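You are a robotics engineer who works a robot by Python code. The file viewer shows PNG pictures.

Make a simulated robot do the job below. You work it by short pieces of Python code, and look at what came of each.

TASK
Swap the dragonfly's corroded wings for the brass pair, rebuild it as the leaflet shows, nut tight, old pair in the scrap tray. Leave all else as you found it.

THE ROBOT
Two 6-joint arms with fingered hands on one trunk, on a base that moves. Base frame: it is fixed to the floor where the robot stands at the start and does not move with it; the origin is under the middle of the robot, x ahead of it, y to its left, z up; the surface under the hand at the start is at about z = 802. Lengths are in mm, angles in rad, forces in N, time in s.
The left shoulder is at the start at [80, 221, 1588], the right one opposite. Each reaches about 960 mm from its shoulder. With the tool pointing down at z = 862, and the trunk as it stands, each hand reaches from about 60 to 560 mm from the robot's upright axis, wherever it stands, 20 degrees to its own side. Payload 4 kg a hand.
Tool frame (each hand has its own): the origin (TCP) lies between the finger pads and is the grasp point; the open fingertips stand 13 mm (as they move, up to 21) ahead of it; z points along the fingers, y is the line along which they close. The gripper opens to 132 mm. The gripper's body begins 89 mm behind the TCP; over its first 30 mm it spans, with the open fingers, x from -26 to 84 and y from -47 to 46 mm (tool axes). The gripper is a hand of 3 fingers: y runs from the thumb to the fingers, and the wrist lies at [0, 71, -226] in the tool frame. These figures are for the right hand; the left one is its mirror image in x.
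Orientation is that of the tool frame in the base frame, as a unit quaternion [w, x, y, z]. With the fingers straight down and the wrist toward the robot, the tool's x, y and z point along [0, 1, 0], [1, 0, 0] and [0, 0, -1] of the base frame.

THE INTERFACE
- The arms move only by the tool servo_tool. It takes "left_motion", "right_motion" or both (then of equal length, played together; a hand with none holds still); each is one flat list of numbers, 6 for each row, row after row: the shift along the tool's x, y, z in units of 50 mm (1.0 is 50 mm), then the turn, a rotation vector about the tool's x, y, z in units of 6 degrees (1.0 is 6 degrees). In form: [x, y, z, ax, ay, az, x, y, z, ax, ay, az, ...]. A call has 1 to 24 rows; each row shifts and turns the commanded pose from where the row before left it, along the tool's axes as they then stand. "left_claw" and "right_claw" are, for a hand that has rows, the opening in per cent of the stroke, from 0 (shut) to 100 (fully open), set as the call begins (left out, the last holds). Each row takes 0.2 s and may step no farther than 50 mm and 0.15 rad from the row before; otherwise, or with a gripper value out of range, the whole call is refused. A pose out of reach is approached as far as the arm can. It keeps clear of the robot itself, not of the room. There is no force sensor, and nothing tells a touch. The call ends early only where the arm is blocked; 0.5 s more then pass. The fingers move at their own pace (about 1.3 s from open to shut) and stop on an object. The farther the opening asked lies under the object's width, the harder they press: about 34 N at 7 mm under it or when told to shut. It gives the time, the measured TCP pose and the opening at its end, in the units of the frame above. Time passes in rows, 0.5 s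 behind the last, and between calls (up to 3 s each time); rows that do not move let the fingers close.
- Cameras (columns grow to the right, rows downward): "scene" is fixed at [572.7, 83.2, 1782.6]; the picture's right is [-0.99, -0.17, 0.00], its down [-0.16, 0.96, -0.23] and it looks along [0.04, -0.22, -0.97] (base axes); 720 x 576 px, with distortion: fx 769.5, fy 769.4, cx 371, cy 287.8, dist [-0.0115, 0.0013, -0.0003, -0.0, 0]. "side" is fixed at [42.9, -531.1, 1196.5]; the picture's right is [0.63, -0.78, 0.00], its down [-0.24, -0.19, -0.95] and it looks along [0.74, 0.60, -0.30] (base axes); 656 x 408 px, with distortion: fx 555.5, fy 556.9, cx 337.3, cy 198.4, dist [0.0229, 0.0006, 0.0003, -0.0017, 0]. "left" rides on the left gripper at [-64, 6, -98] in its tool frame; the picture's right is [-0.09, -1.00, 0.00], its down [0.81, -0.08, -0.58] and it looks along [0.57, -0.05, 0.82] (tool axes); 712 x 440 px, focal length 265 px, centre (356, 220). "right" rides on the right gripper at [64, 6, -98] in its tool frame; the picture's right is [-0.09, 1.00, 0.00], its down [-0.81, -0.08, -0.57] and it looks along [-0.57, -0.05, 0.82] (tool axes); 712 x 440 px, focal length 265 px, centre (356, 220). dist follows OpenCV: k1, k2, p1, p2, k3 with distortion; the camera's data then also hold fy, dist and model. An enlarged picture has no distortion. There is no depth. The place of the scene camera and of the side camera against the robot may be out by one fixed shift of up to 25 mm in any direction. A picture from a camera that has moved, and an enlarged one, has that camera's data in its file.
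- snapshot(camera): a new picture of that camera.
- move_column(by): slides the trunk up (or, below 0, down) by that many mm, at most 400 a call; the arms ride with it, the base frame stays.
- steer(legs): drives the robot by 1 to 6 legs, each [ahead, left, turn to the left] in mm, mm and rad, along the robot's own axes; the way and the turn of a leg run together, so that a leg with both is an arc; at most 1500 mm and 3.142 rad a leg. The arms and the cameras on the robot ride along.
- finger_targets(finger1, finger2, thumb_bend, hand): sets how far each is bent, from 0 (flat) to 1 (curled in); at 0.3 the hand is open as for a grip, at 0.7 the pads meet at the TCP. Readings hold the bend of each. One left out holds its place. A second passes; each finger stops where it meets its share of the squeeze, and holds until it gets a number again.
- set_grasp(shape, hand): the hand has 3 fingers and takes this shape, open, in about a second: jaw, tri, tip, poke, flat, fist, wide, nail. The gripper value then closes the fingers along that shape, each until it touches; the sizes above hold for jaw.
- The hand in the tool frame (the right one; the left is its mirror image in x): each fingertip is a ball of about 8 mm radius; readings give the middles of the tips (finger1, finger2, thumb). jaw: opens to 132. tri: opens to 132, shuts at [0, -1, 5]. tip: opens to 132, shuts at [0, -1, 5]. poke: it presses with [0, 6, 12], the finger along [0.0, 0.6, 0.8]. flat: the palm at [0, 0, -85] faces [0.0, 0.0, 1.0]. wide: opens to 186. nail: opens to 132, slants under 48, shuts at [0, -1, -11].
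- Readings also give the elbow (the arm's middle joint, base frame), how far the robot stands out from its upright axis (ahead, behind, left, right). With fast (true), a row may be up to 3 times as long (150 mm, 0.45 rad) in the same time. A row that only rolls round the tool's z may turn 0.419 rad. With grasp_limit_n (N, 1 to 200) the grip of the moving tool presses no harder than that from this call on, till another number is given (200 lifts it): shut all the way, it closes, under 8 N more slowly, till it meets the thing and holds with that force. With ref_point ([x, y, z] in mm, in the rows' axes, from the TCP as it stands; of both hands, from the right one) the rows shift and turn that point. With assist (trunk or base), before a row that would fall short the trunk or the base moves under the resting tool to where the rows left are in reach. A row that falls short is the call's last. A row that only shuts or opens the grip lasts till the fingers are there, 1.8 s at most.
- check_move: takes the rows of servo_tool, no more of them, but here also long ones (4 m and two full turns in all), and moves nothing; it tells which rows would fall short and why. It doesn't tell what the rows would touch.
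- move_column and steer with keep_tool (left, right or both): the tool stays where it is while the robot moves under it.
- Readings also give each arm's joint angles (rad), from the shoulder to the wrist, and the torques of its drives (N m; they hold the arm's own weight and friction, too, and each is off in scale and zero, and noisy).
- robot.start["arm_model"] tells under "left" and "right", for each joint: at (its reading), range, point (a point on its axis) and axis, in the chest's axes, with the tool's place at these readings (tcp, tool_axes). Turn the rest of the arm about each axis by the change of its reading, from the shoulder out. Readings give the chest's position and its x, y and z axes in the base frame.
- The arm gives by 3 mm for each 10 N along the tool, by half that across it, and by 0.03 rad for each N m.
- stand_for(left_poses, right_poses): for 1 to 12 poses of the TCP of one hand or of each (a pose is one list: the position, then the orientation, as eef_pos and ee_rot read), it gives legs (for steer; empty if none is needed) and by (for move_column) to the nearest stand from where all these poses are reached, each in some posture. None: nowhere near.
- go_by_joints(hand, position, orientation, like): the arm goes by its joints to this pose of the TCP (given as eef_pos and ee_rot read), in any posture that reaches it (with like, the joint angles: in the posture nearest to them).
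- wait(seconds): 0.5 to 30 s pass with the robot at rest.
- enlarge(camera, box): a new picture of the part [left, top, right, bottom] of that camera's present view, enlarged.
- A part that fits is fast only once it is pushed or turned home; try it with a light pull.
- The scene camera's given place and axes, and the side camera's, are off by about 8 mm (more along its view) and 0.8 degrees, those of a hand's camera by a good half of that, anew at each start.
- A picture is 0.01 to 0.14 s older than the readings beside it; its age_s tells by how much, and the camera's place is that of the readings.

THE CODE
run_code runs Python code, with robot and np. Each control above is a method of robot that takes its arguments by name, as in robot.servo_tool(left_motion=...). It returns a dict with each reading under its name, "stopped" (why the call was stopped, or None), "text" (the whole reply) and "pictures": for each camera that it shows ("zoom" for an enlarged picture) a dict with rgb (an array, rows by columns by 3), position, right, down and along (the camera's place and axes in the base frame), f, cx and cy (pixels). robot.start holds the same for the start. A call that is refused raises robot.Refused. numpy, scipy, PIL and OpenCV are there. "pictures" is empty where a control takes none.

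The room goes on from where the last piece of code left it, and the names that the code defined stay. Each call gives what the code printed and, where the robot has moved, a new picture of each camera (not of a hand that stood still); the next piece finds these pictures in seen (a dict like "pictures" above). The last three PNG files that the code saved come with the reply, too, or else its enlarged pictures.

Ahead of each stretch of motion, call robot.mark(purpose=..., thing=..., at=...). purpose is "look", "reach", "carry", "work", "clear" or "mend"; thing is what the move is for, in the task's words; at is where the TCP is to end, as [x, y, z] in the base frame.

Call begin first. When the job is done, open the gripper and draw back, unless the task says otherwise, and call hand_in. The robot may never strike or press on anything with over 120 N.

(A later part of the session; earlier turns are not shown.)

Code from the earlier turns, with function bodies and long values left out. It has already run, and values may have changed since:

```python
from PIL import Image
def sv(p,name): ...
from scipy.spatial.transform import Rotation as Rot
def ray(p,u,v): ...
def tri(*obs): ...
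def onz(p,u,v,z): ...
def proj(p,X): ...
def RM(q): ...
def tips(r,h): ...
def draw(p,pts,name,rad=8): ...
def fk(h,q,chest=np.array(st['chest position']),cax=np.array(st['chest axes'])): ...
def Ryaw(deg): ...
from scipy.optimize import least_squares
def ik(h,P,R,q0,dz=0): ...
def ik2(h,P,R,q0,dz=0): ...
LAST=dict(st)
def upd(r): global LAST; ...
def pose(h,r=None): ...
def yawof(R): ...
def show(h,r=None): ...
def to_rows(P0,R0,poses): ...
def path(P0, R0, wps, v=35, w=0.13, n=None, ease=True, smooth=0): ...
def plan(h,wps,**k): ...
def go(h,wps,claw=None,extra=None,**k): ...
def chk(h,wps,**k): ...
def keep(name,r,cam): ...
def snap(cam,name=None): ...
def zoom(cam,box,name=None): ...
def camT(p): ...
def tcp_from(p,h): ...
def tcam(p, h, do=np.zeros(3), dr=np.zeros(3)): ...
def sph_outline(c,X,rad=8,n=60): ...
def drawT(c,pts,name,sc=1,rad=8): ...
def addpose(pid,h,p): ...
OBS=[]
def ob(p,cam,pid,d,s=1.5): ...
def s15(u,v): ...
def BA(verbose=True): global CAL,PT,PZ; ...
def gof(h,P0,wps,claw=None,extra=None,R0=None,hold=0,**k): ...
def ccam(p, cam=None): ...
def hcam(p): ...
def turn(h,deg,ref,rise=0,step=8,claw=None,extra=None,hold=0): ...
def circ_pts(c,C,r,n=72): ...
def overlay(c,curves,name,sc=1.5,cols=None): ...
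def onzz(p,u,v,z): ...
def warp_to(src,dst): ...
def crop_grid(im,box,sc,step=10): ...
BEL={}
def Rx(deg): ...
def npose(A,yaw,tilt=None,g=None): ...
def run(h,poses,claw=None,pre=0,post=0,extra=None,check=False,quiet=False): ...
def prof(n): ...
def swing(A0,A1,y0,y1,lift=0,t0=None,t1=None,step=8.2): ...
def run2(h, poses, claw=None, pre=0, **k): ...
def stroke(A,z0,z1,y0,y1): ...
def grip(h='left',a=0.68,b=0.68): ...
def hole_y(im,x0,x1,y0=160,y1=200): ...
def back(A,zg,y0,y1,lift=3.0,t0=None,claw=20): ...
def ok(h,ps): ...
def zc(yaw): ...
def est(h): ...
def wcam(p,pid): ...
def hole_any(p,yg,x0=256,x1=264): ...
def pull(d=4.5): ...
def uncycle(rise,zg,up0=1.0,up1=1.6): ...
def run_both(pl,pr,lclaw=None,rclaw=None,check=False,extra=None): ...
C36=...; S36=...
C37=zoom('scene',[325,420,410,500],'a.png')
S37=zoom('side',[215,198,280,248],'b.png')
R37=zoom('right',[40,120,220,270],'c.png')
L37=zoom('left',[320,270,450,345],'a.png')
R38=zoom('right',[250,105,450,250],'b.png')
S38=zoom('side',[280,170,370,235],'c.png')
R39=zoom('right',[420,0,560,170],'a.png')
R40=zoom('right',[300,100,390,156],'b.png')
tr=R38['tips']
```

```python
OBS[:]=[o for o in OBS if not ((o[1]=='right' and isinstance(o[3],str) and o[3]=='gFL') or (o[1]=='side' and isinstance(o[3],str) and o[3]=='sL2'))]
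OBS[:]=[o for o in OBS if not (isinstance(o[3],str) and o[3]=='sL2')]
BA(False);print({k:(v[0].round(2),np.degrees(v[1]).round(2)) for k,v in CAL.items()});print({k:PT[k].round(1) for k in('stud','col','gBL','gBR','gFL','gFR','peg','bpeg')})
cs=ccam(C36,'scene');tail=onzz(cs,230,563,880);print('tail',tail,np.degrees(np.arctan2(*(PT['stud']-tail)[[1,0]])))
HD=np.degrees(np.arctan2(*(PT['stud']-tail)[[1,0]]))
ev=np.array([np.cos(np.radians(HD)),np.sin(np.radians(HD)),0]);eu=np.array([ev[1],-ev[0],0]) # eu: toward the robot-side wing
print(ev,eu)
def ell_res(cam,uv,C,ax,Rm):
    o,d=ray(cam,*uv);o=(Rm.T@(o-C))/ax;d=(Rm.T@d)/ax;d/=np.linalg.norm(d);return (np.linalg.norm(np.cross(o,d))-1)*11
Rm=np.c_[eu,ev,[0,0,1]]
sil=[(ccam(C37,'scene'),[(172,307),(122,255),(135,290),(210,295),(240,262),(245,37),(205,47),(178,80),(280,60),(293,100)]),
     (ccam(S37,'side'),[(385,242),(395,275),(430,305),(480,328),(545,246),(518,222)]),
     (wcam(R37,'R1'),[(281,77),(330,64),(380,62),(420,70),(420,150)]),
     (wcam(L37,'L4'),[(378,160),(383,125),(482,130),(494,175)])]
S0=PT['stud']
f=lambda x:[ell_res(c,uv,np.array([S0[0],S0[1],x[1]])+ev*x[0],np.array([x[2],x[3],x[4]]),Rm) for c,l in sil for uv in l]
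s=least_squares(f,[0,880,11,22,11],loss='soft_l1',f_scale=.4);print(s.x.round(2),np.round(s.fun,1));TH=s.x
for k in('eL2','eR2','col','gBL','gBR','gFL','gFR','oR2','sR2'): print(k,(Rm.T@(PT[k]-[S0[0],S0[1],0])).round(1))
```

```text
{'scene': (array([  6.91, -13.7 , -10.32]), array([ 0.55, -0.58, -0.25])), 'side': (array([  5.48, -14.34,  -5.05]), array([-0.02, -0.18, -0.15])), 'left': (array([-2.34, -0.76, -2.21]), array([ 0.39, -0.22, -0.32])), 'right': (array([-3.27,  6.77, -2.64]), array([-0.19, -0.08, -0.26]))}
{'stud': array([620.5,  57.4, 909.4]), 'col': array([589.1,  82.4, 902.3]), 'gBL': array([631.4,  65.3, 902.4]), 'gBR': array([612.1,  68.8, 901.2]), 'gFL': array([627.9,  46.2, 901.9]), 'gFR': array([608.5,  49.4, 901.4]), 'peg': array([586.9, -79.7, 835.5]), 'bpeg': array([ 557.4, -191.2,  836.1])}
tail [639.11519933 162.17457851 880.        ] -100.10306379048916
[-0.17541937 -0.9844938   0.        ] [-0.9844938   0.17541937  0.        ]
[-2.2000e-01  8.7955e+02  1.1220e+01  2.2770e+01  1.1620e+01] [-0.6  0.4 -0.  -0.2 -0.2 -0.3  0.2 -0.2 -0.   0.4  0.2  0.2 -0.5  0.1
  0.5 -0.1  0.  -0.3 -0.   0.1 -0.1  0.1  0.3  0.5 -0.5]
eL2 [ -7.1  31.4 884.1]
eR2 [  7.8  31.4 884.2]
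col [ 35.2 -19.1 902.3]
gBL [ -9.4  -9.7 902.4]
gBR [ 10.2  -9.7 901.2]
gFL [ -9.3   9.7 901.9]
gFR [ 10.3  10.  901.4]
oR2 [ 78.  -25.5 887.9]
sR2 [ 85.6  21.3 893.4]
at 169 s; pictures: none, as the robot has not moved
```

```python
def Ry(deg): return Rot.from_rotvec([0,np.radians(deg),0]).as_matrix()
def Rz(deg): return Rot.from_rotvec([0,0,np.radians(deg)]).as_matrix()
GH=np.array([0,0.2,4.5])   # point between the pads that goes to the hub's axis
def hpose(X,yaw,roll=0,tilt=-2): 
    R=Ryaw(yaw)@Ry(roll)@Rx(tilt);return np.array(X,float)-R@GH,R
HUB=np.mean([PT[k] for k in('gBL','gBR','gFL','gFR')],0);print(HUB)
BEL['right']=(PZ['R1'][0],pose('right')[1])
ps=path(*BEL['right'],[hpose([610,15,938],-100.3,3),hpose([HUB[0],HUB[1],921],-100.3,3.8)],v=26,smooth=2)
if ok('right',ps):
    robot.mark(purpose='reach',thing='silver wings',at=hpose([HUB[0],HUB[1],901],-100.3,3.8)[0].round(1).tolist())
    run('right',ps,claw=20.5)
    R41=zoom('right',[265,115,425,245],'a.png')
    S41=zoom('side',[235,185,300,235],'b.png')
    L41=zoom('left',[340,285,460,350],'c.png')
```

```text
[619.99264607  57.42346386 901.72388034]
every row is in reach
right [618.4  57.  926.5] yaw -100.52 z-axis [ 0.0537 -0.0491 -0.9973] w 26.0 tips [[11.9, 21.1, 5.6], [-12.2, 21.0, 5.3], [-0.5, -22.5, 3.2]] q [-0.405, 0.503, 0.0, 1.056, 0.552, -1.168, 2.016] tq [-0.75, 17.48, 0.5, 7.88, 0.34, 0.54, -0.07] t 171.0 trunk [-760.0, 80.0]
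   belief [619.8  57.8 925.5] err [-1.4 -0.8  1. ]
at 171 s; pictures: scene, right, side, a.png, b.png, c.png
```

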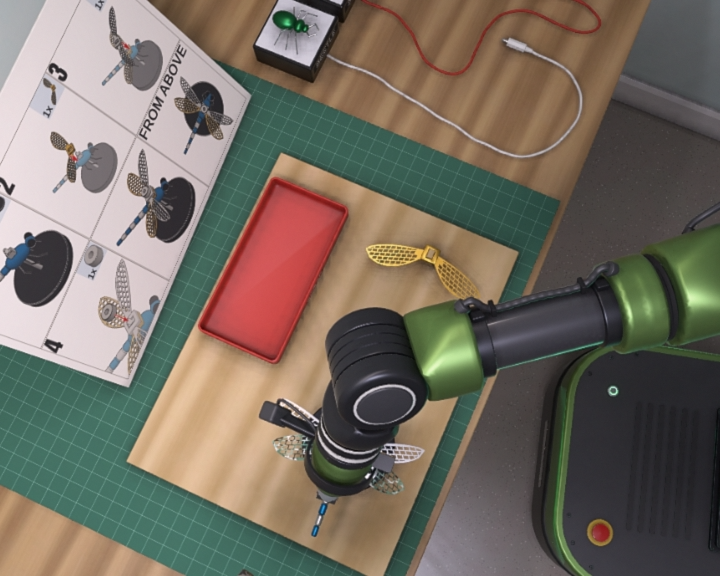

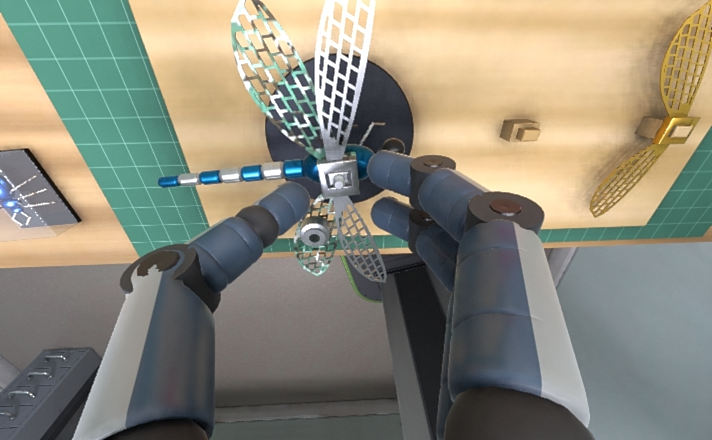

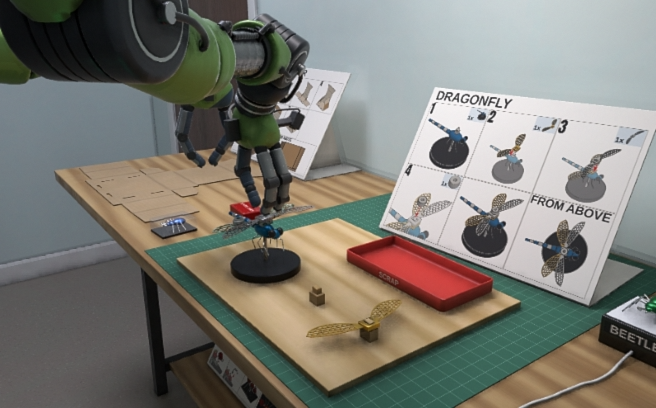

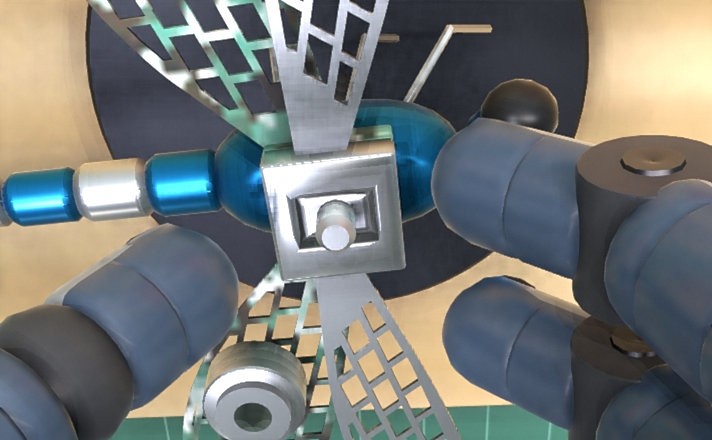

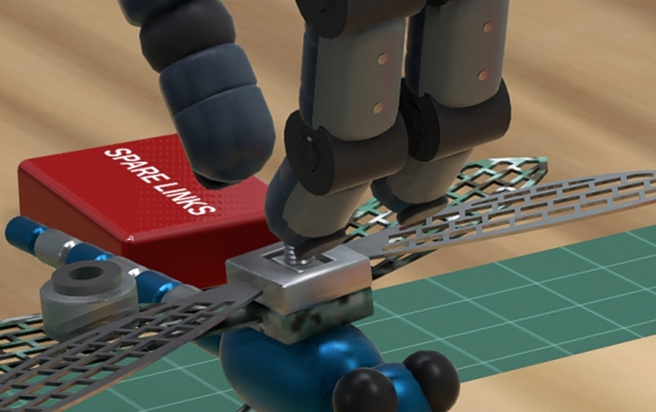

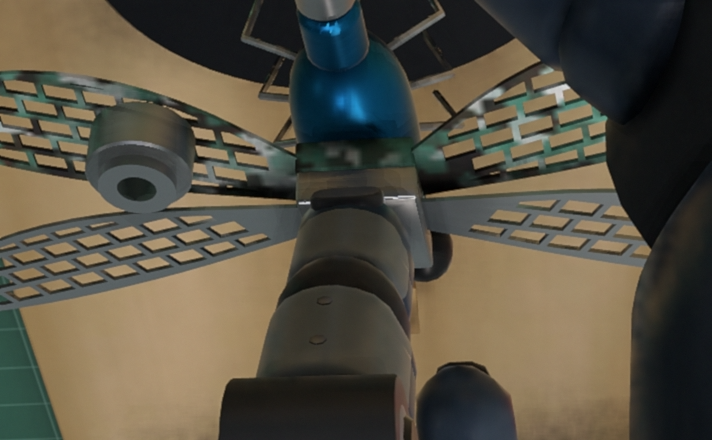

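```python
addpose('R2','right',R41);R41f=snap('right')
ob(R41,'right','R2',dict(stud=(335,238),gBL=(260,169),gFL=(395,156),gFR=(405,268),gBR=(283,281),col=(253,417)),1.5)
ob(R41f,'right','R2',dict(peg=(528,134),bpeg=(681,131),bR=(595,217),oR2=(318,275),sR2=(385,282)),1.)
tr=R41['tips']
ob(S41,'side',None,[(('R2',tr[2]),(230,143)),(('R2',tr[1]),(307,205))],4)
ob(R41,'right','R2',[(('R2',tr[0]),(493,183)),(('R2',tr[1]),(499,335)),(('R2',tr[2]),(170,293))],3)
BA(False);print({k:(v[0].round(2),np.degrees(v[1]).round(2)) for k,v in CAL.items()})
HUB=np.mean([PT[k] for k in('gBL','gBR','gFL','gFR')],0);print(HUB,PZ['R2'][0],{k:PT[k].round(1) for k in('stud','col','gBL','gBR','gFL','gFR','peg','bpeg')})
print('hub in tool',PZ['R2'][1].T@(HUB-PZ['R2'][0]))
drawT(hcam(R41),tr,'a.png',1.5);drawT(ccam(S41,'side'),PZ['R2'][0]+tr@PZ['R2'][1].T,'b.png',1.5)
```

```text
{'scene': (array([  7.2 , -13.68, -10.63]), array([ 0.55, -0.55, -0.24])), 'side': (array([  5.42, -14.49,  -5.98]), array([ 0.03, -0.24, -0.13])), 'left': (array([-2.34, -0.71, -2.1 ]), array([ 0.41, -0.17, -0.33])), 'right': (array([-3.11,  6.2 , -2.94]), array([-0.32, -0.21, -0.27]))}
[619.72154781  57.43730961 902.02475985] [619.27620361  57.10006637 926.2080318 ] {'stud': array([620.2,  57.4, 909.7]), 'col': array([588.9,  82.4, 902.5]), 'gBL': array([631.1,  65.5, 902.7]), 'gBR': array([611.9,  68.8, 901.4]), 'gFL': array([627.4,  46. , 902.4]), 'gFR': array([608.4,  49.4, 901.6]), 'peg': array([586.7, -79.5, 835.4]), 'bpeg': array([ 557.3, -191.2,  836.2])}
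hub in tool [-1.10525951 -1.35944045 24.1261897 ]
at 171 s; pictures: a.png, b.png
```

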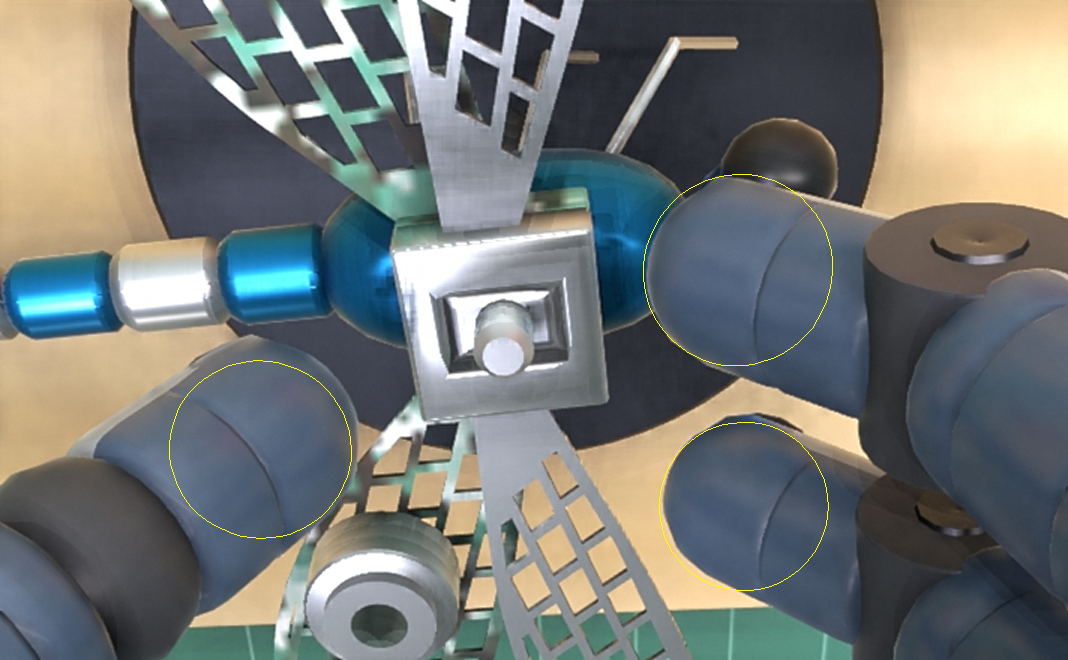

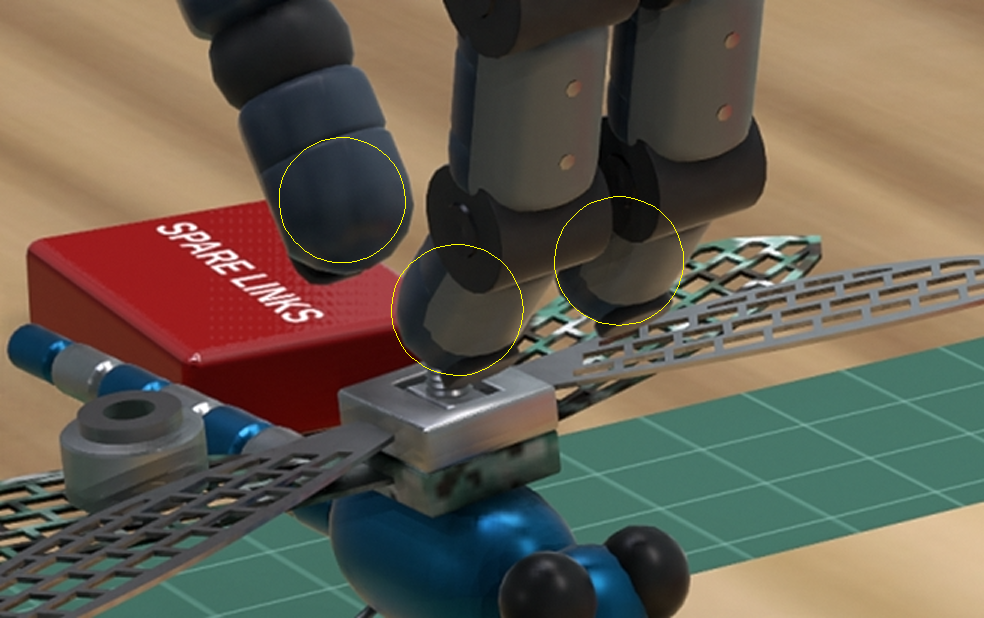

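```python
BEL['right']=PZ['R2']
T1=hpose([HUB[0],HUB[1],HUB[2]-1.0],-100.3,3.8)
ps=path(*BEL['right'],[(T1[0]+[0,0,12],T1[1]),T1],v=6)
run('right',ps,extra=dict(grasp_limit_n=7))
R42=zoom('right',[265,135,425,265],'a.png')
S42=zoom('side',[235,190,300,240],'b.png')
L42=zoom('left',[340,285,460,350],'c.png')
print(est('right')[0])
```

```text
right [619.7  59.  905.4] yaw -100.41 z-axis [ 0.0619 -0.0477 -0.9969] w 26.0 tips [[11.9, 21.1, 5.6], [-12.2, 21.0, 5.3], [-0.5, -22.5, 3.2]] q [-0.408, 0.511, 0.0, 0.979, 0.567, -1.103, 1.974] tq [0.24, 17.32, 0.56, 7.26, 0.39, 0.43, 0.0] t 172.8 trunk [-760.0, 80.0]
   belief [619.5  57.8 905.5] err [ 0.2  1.2 -0.1]
[620.21360044  59.0979698  904.91923764]
at 173 s; pictures: scene, right, side, a.png, b.png, c.png
```

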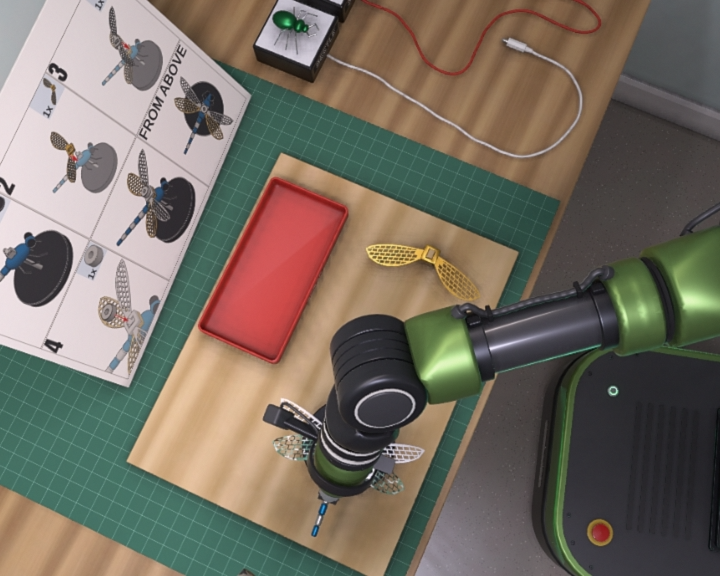

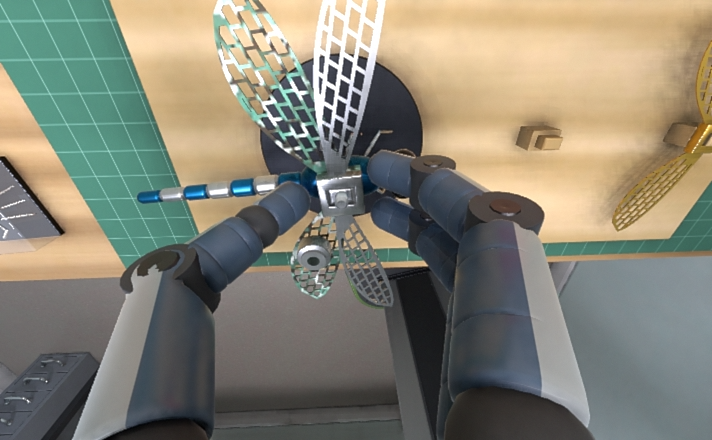

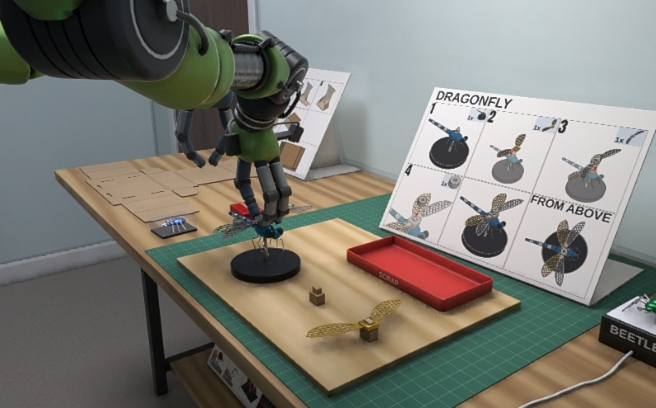

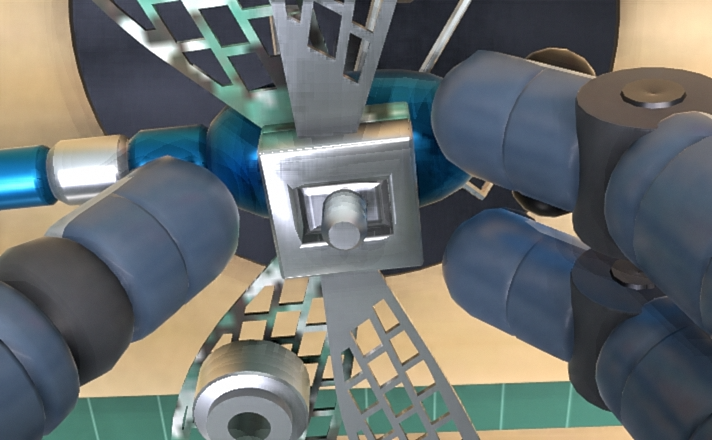

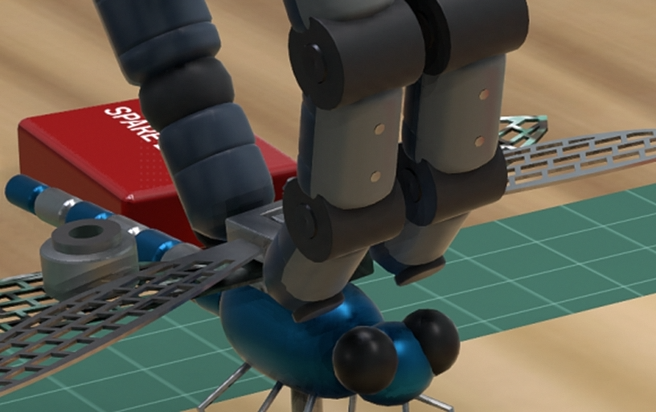

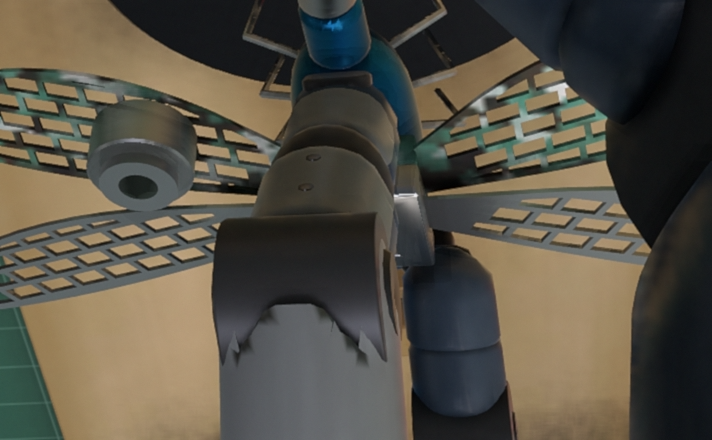

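```python
def locate(p,obs,pts=None):
    # hand position from known world points, orientation from the reading
    pts=pts or PT;c=hcam(p);R=p['R']
    f=lambda x:np.concatenate([proj(c,R.T@(pts[k]-x))-uv for k,uv in obs.items()]+[(x-p['P'])/0.7])
    s=least_squares(f,p['P']);return s.x,s.fun.round(1)
Pn,e=locate(R42,dict(gBL=(258,152),gFL=(414,140),gFR=(423,265),gBR=(283,278),stud=(343,237),col=(249,426)))
print(Pn,e,'hub top in tool',R42['R'].T@(HUB-Pn))
drawT(ccam(S42,'side'),Pn+R42['tips']@R42['R'].T,'a.png',1.5)
```

```text
[619.36654298  58.60438586 905.3719873 ] [ 0.5  1.7 -1.6 -1.   0.3  0.3  0.8  0.5  0.5 -2.  -0.2  0.9 -0.5 -0.6
 -0. ] hub top in tool [0.3234105  0.96299835 3.414684  ]
at 173 s; pictures: a.png
```

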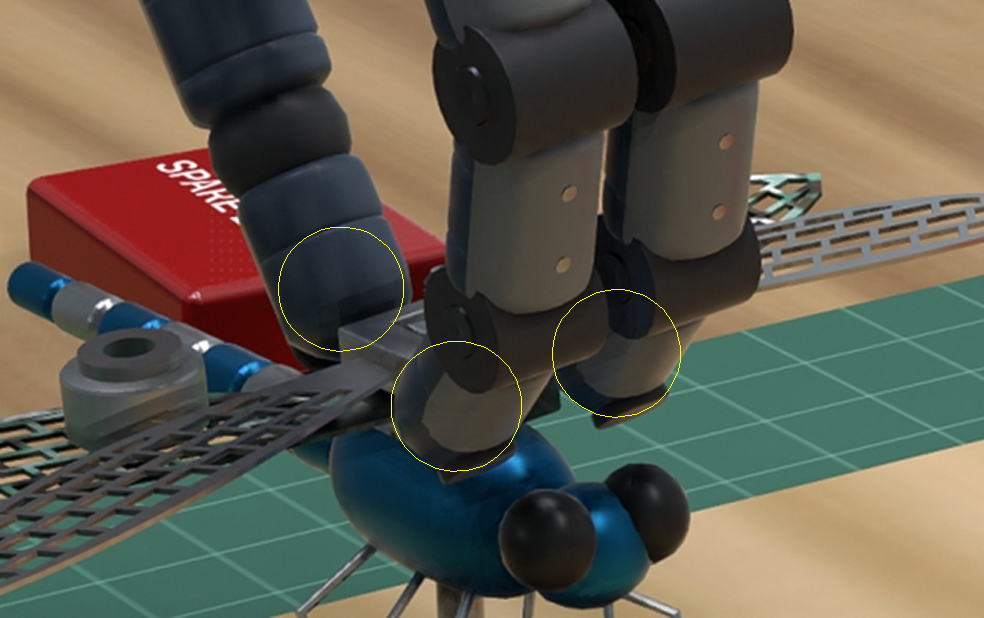

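```python
BEL['right']=(Pn,R42['R'])
grip('right',0.646,0.654);print(LAST['right_bend'])
R43=zoom('right',[265,135,425,265]);S43=zoom('side',[235,190,300,240])
robot.mark(purpose='carry',thing='silver wings',at=[586.7,-79.5,839])
P,R=BEL['right'];up=-(Ryaw(-100.3)@Ry(3.0))[:,2]
run('right',[(P+up*1.5,R),(P+up*3.2,R),(P+up*3.2,R)])
R44=zoom('right',[265,135,425,265]);S44=zoom('side',[235,190,300,240])
Image.fromarray(np.hstack([R43['rgb'],R44['rgb']])).save('a.png');Image.fromarray(np.hstack([S43['rgb'],S44['rgb']])).save('b.png')
```

```text
right [619.6  58.8 905.3] yaw -100.52 z-axis [ 0.0619 -0.0478 -0.9969] w 22.2 tips [[11.6, 18.8, 5.7], [-12.7, 18.0, 5.6], [0.8, -16.2, 4.0]] q [-0.408, 0.51, 0.0, 0.979, 0.567, -1.103, 1.974] tq [-0.89, 17.66, 0.95, 6.82, 0.32, 0.32, -0.08] t 173.9 trunk [-760.0, 80.0]
[0.64, 0.64, 0.66]
right [618.9  58.7 909.8] yaw -100.52 z-axis [ 0.0619 -0.0478 -0.9969] w 22.2 tips [[12.8, 17.9, 4.5], [-12.7, 18.0, 5.6], [0.1, -18.1, 5.7]] q [-0.407, 0.51, 0.0, 0.993, 0.565, -1.112, 1.981] tq [-0.31, 18.05, 1.1, 7.5, 0.3, 0.48, -0.07] t 175.2 trunk [-760.0, 80.0]
   belief [619.2  58.6 908.6] err [-0.3  0.1  1.2]
at 175 s; pictures: scene, right, side, a.png, b.png
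```

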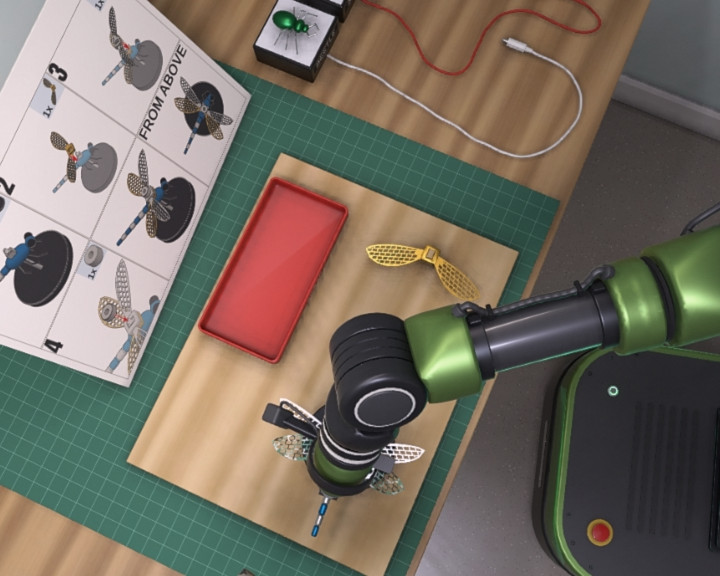

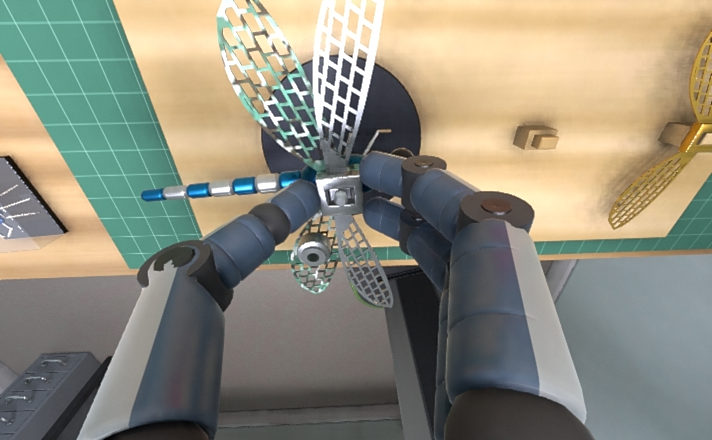

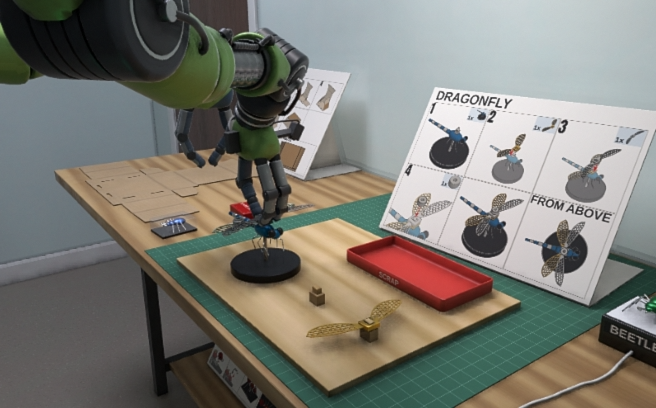

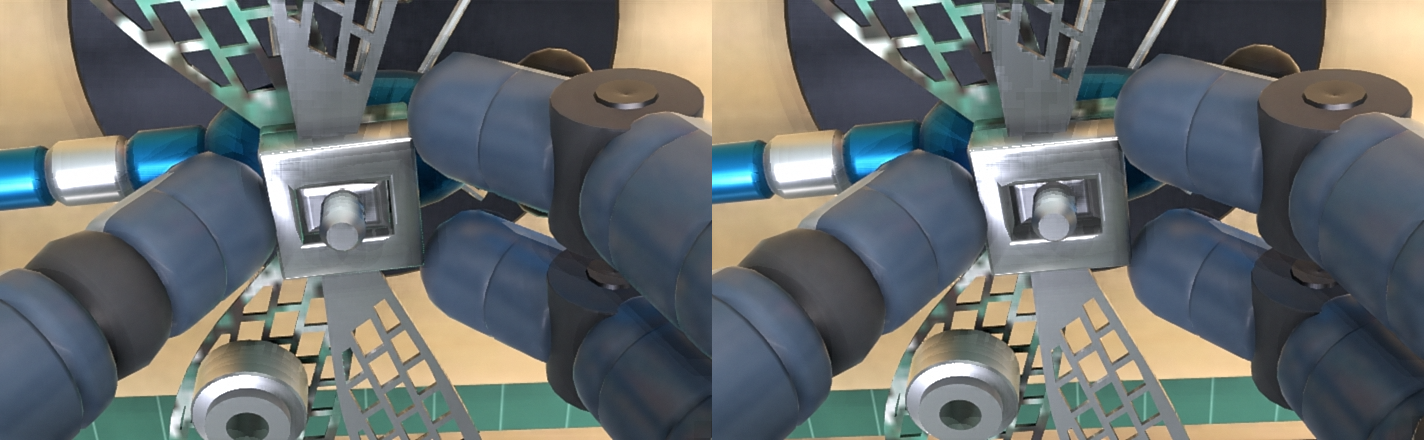

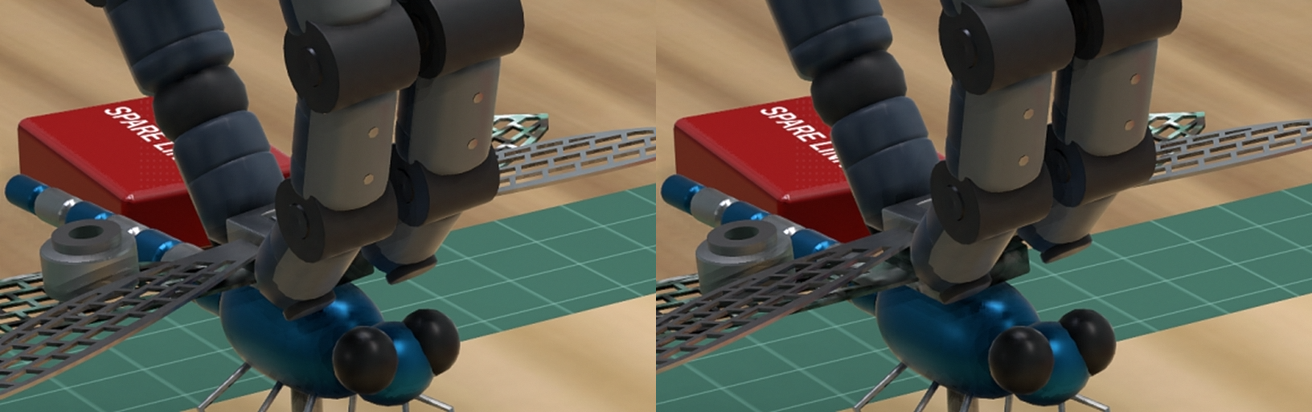

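```python
P,R=BEL['right'];PEG=PT['peg'].copy()
ps=[(P+[0,0,d],R) for d in (2,5,9,14,20)]
T2=hpose([PEG[0],PEG[1],PEG[2]+17],-104.3,0)
ps+=path(P+[0,0,20],R,[(P+[-3,-14,24],R),hpose([598,-38,922],-102.5,1.5),hpose([PEG[0],PEG[1]+3,885],-104.3,0),T2],v=17,smooth=2)
print(len(ps))
if ok('right',ps):
    run('right',ps)
    R45=zoom('right',[265,115,425,245],'a.png');S45=zoom('side',[285,255,350,310],'b.png');C45=zoom('scene',[325,420,410,500],'c.png')
```

```text
18
every row is in reach
right [586.9 -79.7 856.3] yaw -104.37 z-axis [-0.0065 -0.0355 -0.9994] w 22.4 tips [[12.8, 17.9, 4.5], [-12.2, 17.9, 5.2], [-0.3, -17.8, 3.8]] q [-0.164, 0.34, 0.0, 1.103, 0.644, -1.215, 1.822] tq [-0.46, 14.17, 0.4, 6.76, 0.46, 0.41, -0.01] t 179.3 trunk [-760.0, 80.0]
   belief [586.8 -79.2 856.9] err [ 0.1 -0.5 -0.6]
at 179 s; pictures: scene, right, side, a.png, b.png, c.png
```

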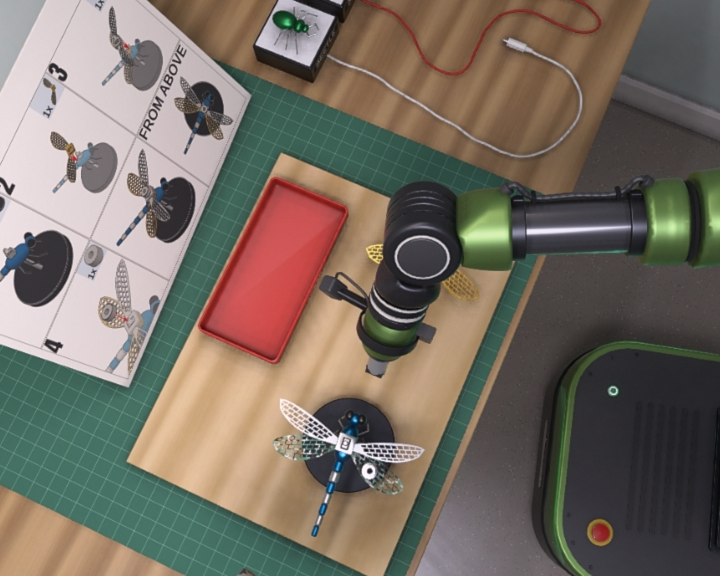

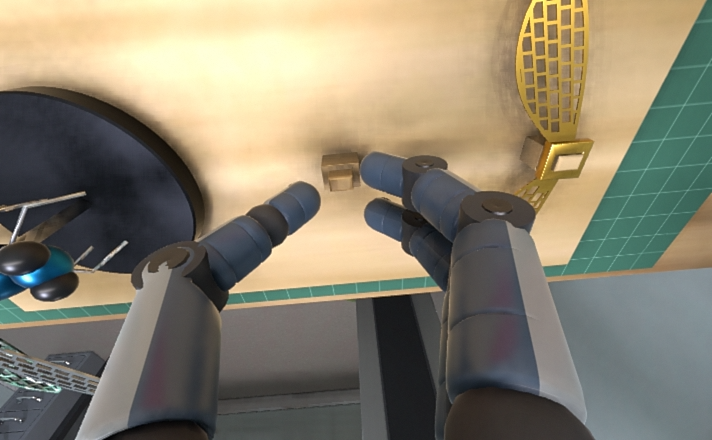

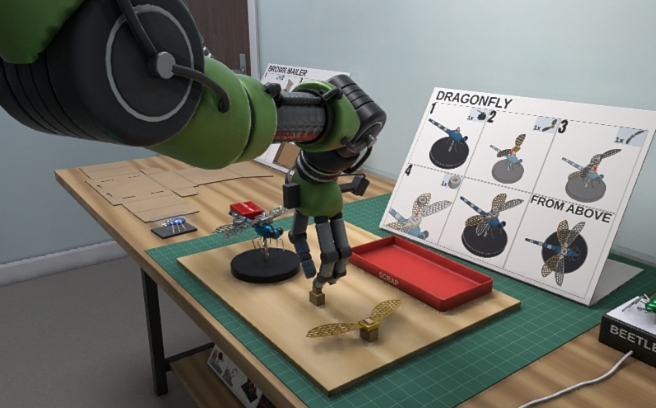

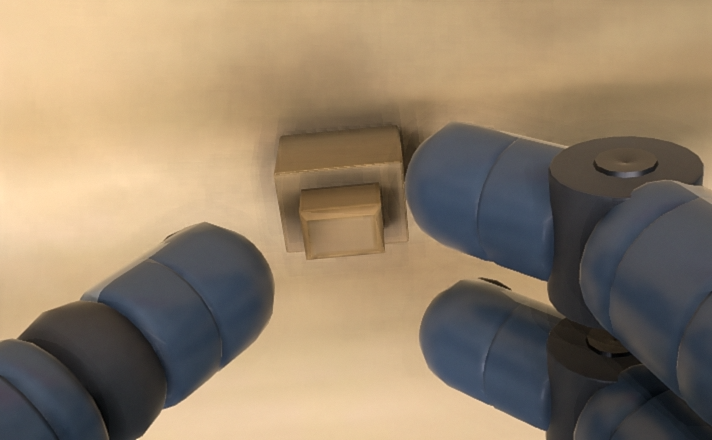

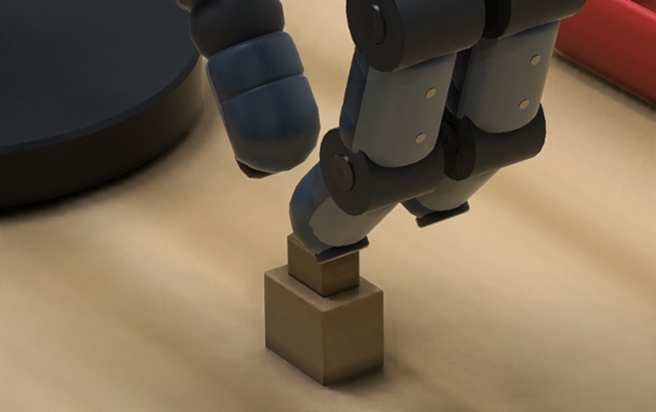

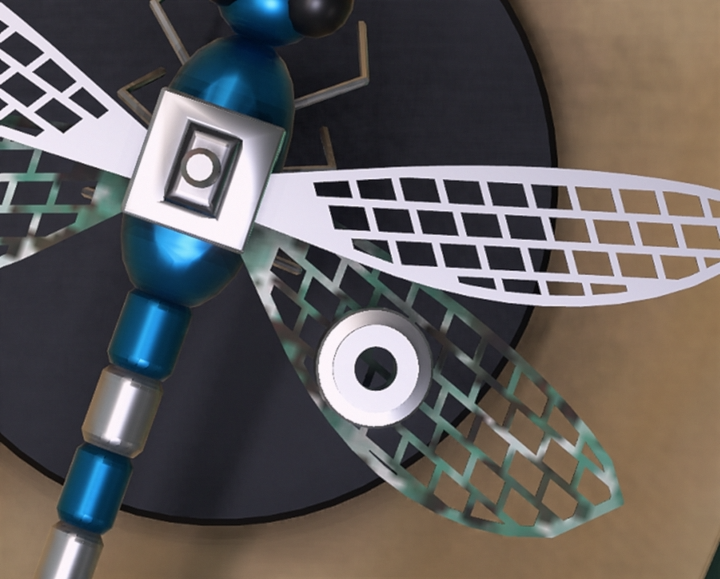

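```python
print(LAST['right_bend'])
addpose('R3','right',R45);R45f=snap('right')
ob(R45,'right','R3',dict(peg=(343,237)),1.5)
ob(R45f,'right','R3',dict(bpeg=(569,162)),1.)
tr=R45['tips'];ob(S45,'side',None,[(('R3',tr[2]),(273,125)),(('R3',tr[1]),(330,205))],4)
ob(S45,'side',None,dict(peg=(323,238)),6)
BA(False);print(PZ['R3'][0],PT['peg'])
BEL['right']=PZ['R3']
HUB=np.mean([PT[k] for k in('gBL','gBR','gFL','gFR')],0);print(HUB)
T1=hpose([HUB[0],HUB[1]-0.6,HUB[2]-1.2],-100.0,4.0)
ps=path(*BEL['right'],[hpose([592,-62,905],-103,1),hpose([608,8,932],-100.5,3),(T1[0]+[0,0,25],T1[1])],v=24,smooth=2)
ps+=[(T1[0]+[0,0,d],T1[1]) for d in (18,11,5,1.5,0)]
if ok('right',ps):
    robot.mark(purpose='mend',thing='silver wings',at=T1[0].round(1).tolist())
    run('right',ps,claw=20.5,extra=dict(grasp_limit_n=12))
    R46=zoom('right',[265,135,425,265],'a.png');S46=zoom('side',[235,190,300,240],'b.png')
```

```text
[0.64, 0.64, 0.64]
[588.29848193 -79.36725709 856.2901036 ] [586.36664435 -79.4569662  835.74034632]
[619.55337963  57.40923743 901.85971393]
every row is in reach
right [618.1  57.6 906.4] yaw -100.03 z-axis [ 0.0609 -0.0374 -0.9974] w 27.1 tips [[12.2, 21.8, 4.6], [-11.9, 22.0, 5.7], [-0.3, -21.7, 4.6]] q [-0.403, 0.504, 0.0, 0.991, 0.579, -1.112, 1.965] tq [-0.21, 18.32, 0.44, 6.78, 0.39, 0.48, -0.13] t 182.7 trunk [-760.0, 80.0]
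   belief [619.3  57.2 905.1] err [-1.2  0.4  1.3]
at 183 s; pictures: scene, right, side, a.png, b.png
```

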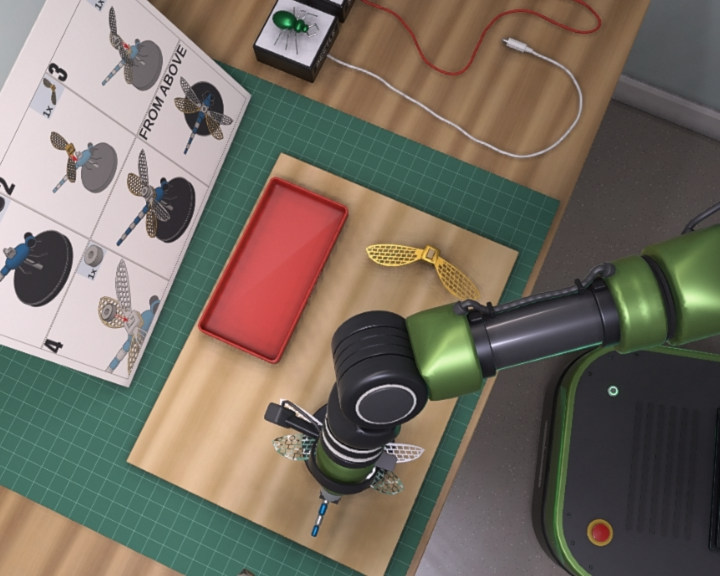

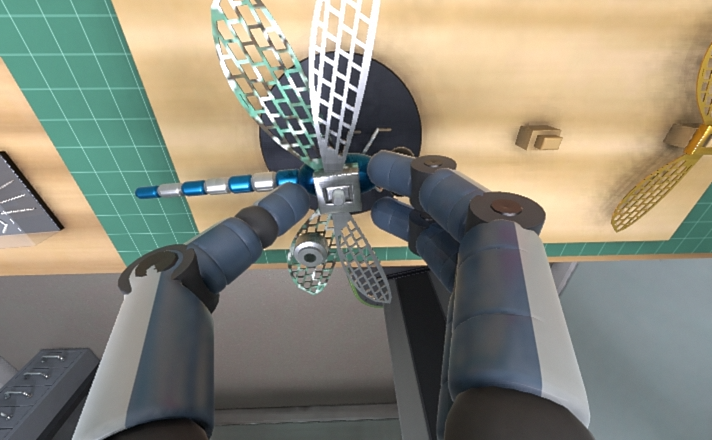

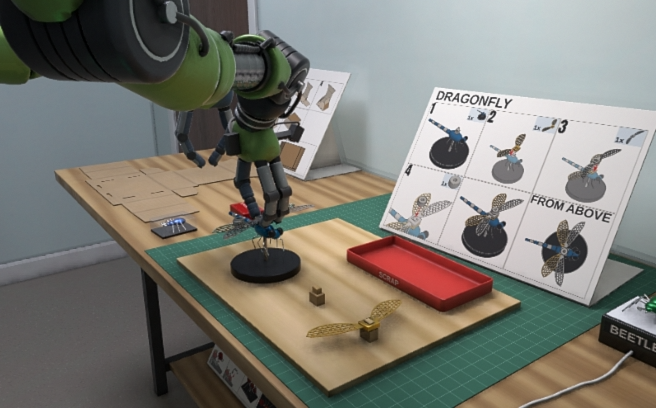

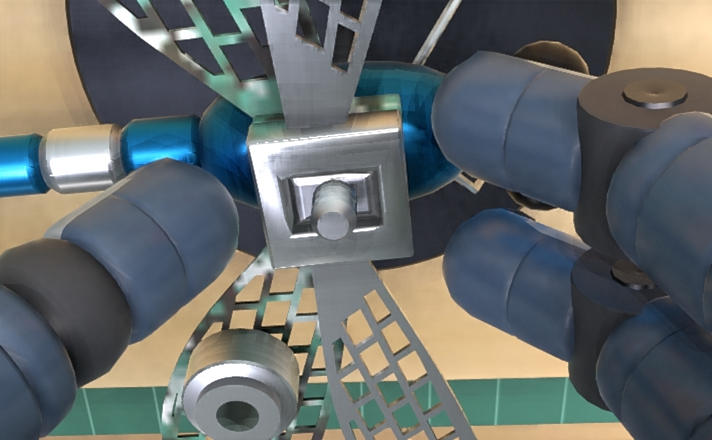

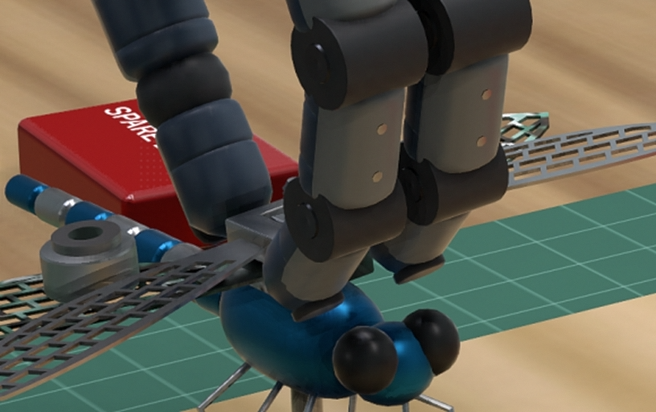

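```python
Pn,e=locate(R46,dict(gBL=(248,143),gFL=(403,130),gFR=(414,255),gBR=(274,268),stud=(333,227)))
ht=R46['R'].T@(HUB-Pn);print(Pn,e,'hub top in tool',ht)
BEL['right']=(Pn,R46['R'])
P,R=BEL['right'];d=ht-np.array([0,0.4,3.1]);print(d)
run('right',[(P+R@d,R)],post=1)
R47=zoom('right',[265,135,425,265])
run('right',[],claw=0,post=1);print(LAST['right_bend'])
R48=zoom('right',[265,135,425,265]);S48=zoom('side',[235,190,300,240])
Image.fromarray(np.hstack([R47['rgb'],R48['rgb']])).save('a.png');sv(S48,'b.png')
```

```text
[617.88798695  57.57165956 906.22236301] [ 0.8  0.1 -0.3 -0.2 -0.4  1.7  0.2  0.5 -0.3 -1.9 -0.3 -0.  -0.3] hub top in tool [ 1.3747664  -0.24484718  4.45900077]
[ 1.3747664  -0.64484718  1.35900077]
right [618.3  58.3 904.9] yaw -100.04 z-axis [ 0.0587 -0.0392 -0.9975] w 27.1 tips [[12.2, 21.8, 4.6], [-11.9, 22.0, 5.7], [-0.3, -21.7, 4.6]] q [-0.403, 0.51, 0.0, 0.976, 0.581, -1.105, 1.96] tq [-0.49, 18.12, 0.23, 7.26, 0.39, 0.51, -0.09] t 183.2 trunk [-760.0, 80.0]
   belief [619.4  57.9 904.9] err [-1.1  0.4 -0. ]
right [618.5  58.  904.7] yaw -100.04 z-axis [ 0.0587 -0.0392 -0.9975] w 18.0 tips [[13.1, 15.9, 5.1], [-12.4, 15.6, 5.2], [0.1, -16.1, 3.0]] q [-0.403, 0.51, 0.0, 0.974, 0.581, -1.103, 1.958] tq [-1.21, 18.48, 0.71, 7.98, 0.47, 0.76, -0.14] t 184.3 trunk [-760.0, 80.0]
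   belief [619.4  57.9 904.9] err [-0.9  0.1 -0.2]
[0.65, 0.66, 0.65]
at 184 s; pictures: scene, right, side, a.png, b.png
```

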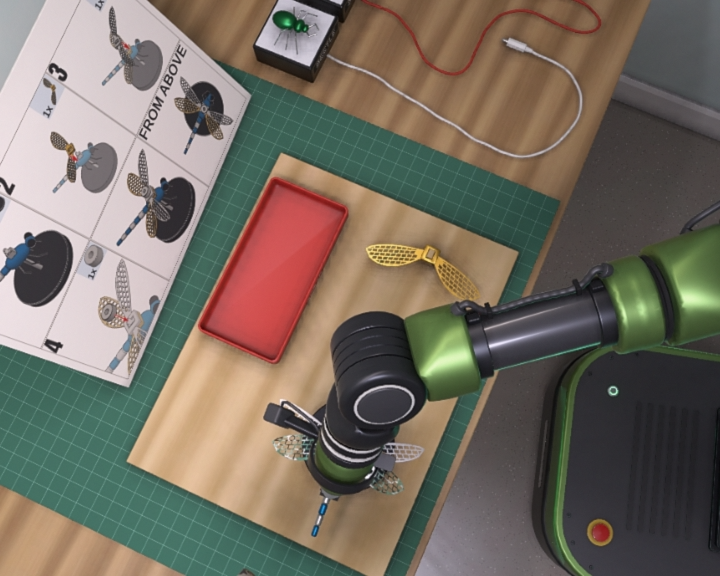

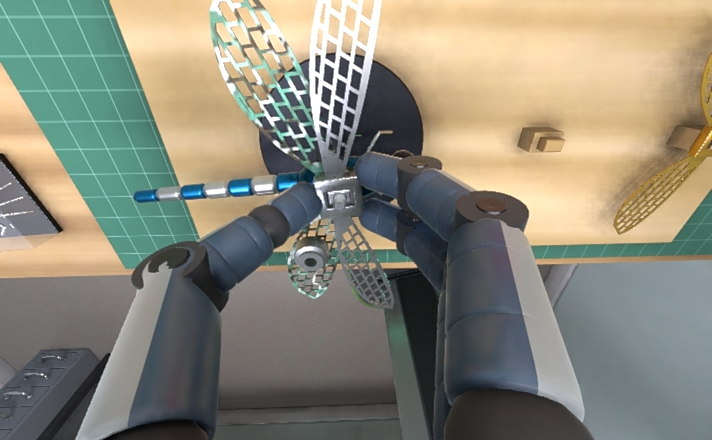

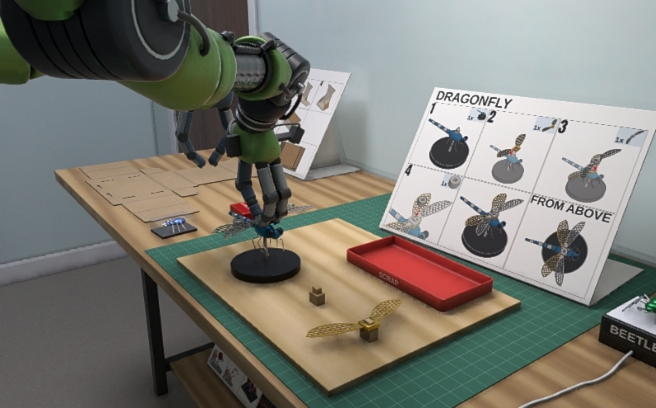

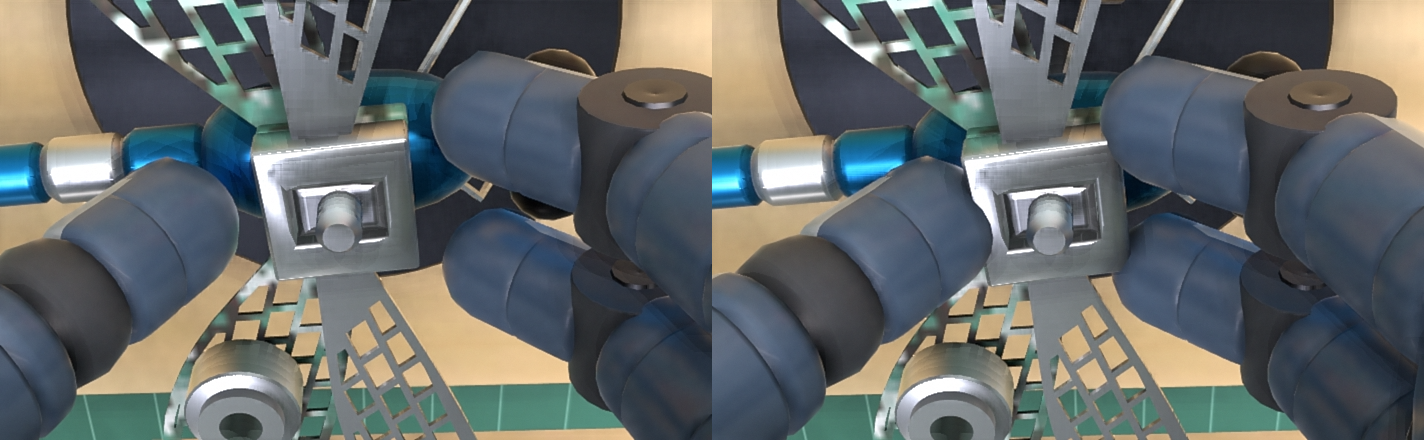

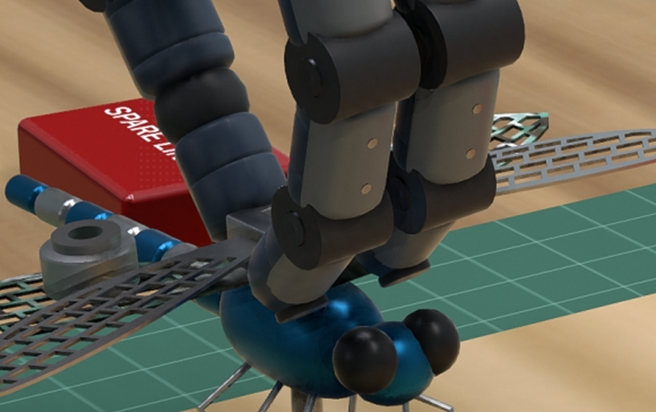

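```python
robot.mark(purpose='carry',thing='silver wings',at=[586.4,-79.5,839])
P,R=BEL['right']
run('right',[(P+up*1.2,R),(P+up*2.4,R),(P+up*3.6,R)],post=1)
R49=zoom('right',[265,135,425,265]);S49=zoom('side',[235,190,300,240])
Image.fromarray(np.hstack([R48['rgb'],R49['rgb']])).save('a.png');Image.fromarray(np.hstack([S48['rgb'],S49['rgb']])).save('b.png')
```

```text
right [618.6  57.3 908.9] yaw -100.04 z-axis [ 0.0587 -0.0392 -0.9975] w 17.9 tips [[13.1, 15.9, 5.1], [-12.4, 15.6, 5.2], [0.1, -16.1, 3.0]] q [-0.405, 0.508, 0.0, 0.99, 0.578, -1.112, 1.967] tq [-1.09, 19.88, 0.75, 8.12, 0.79, 0.74, -0.1] t 185.5 trunk [-760.0, 80.0]
   belief [619.2  58.  908.5] err [-0.6 -0.7  0.4]
at 186 s; pictures: scene, right, side, a.png, b.png
```

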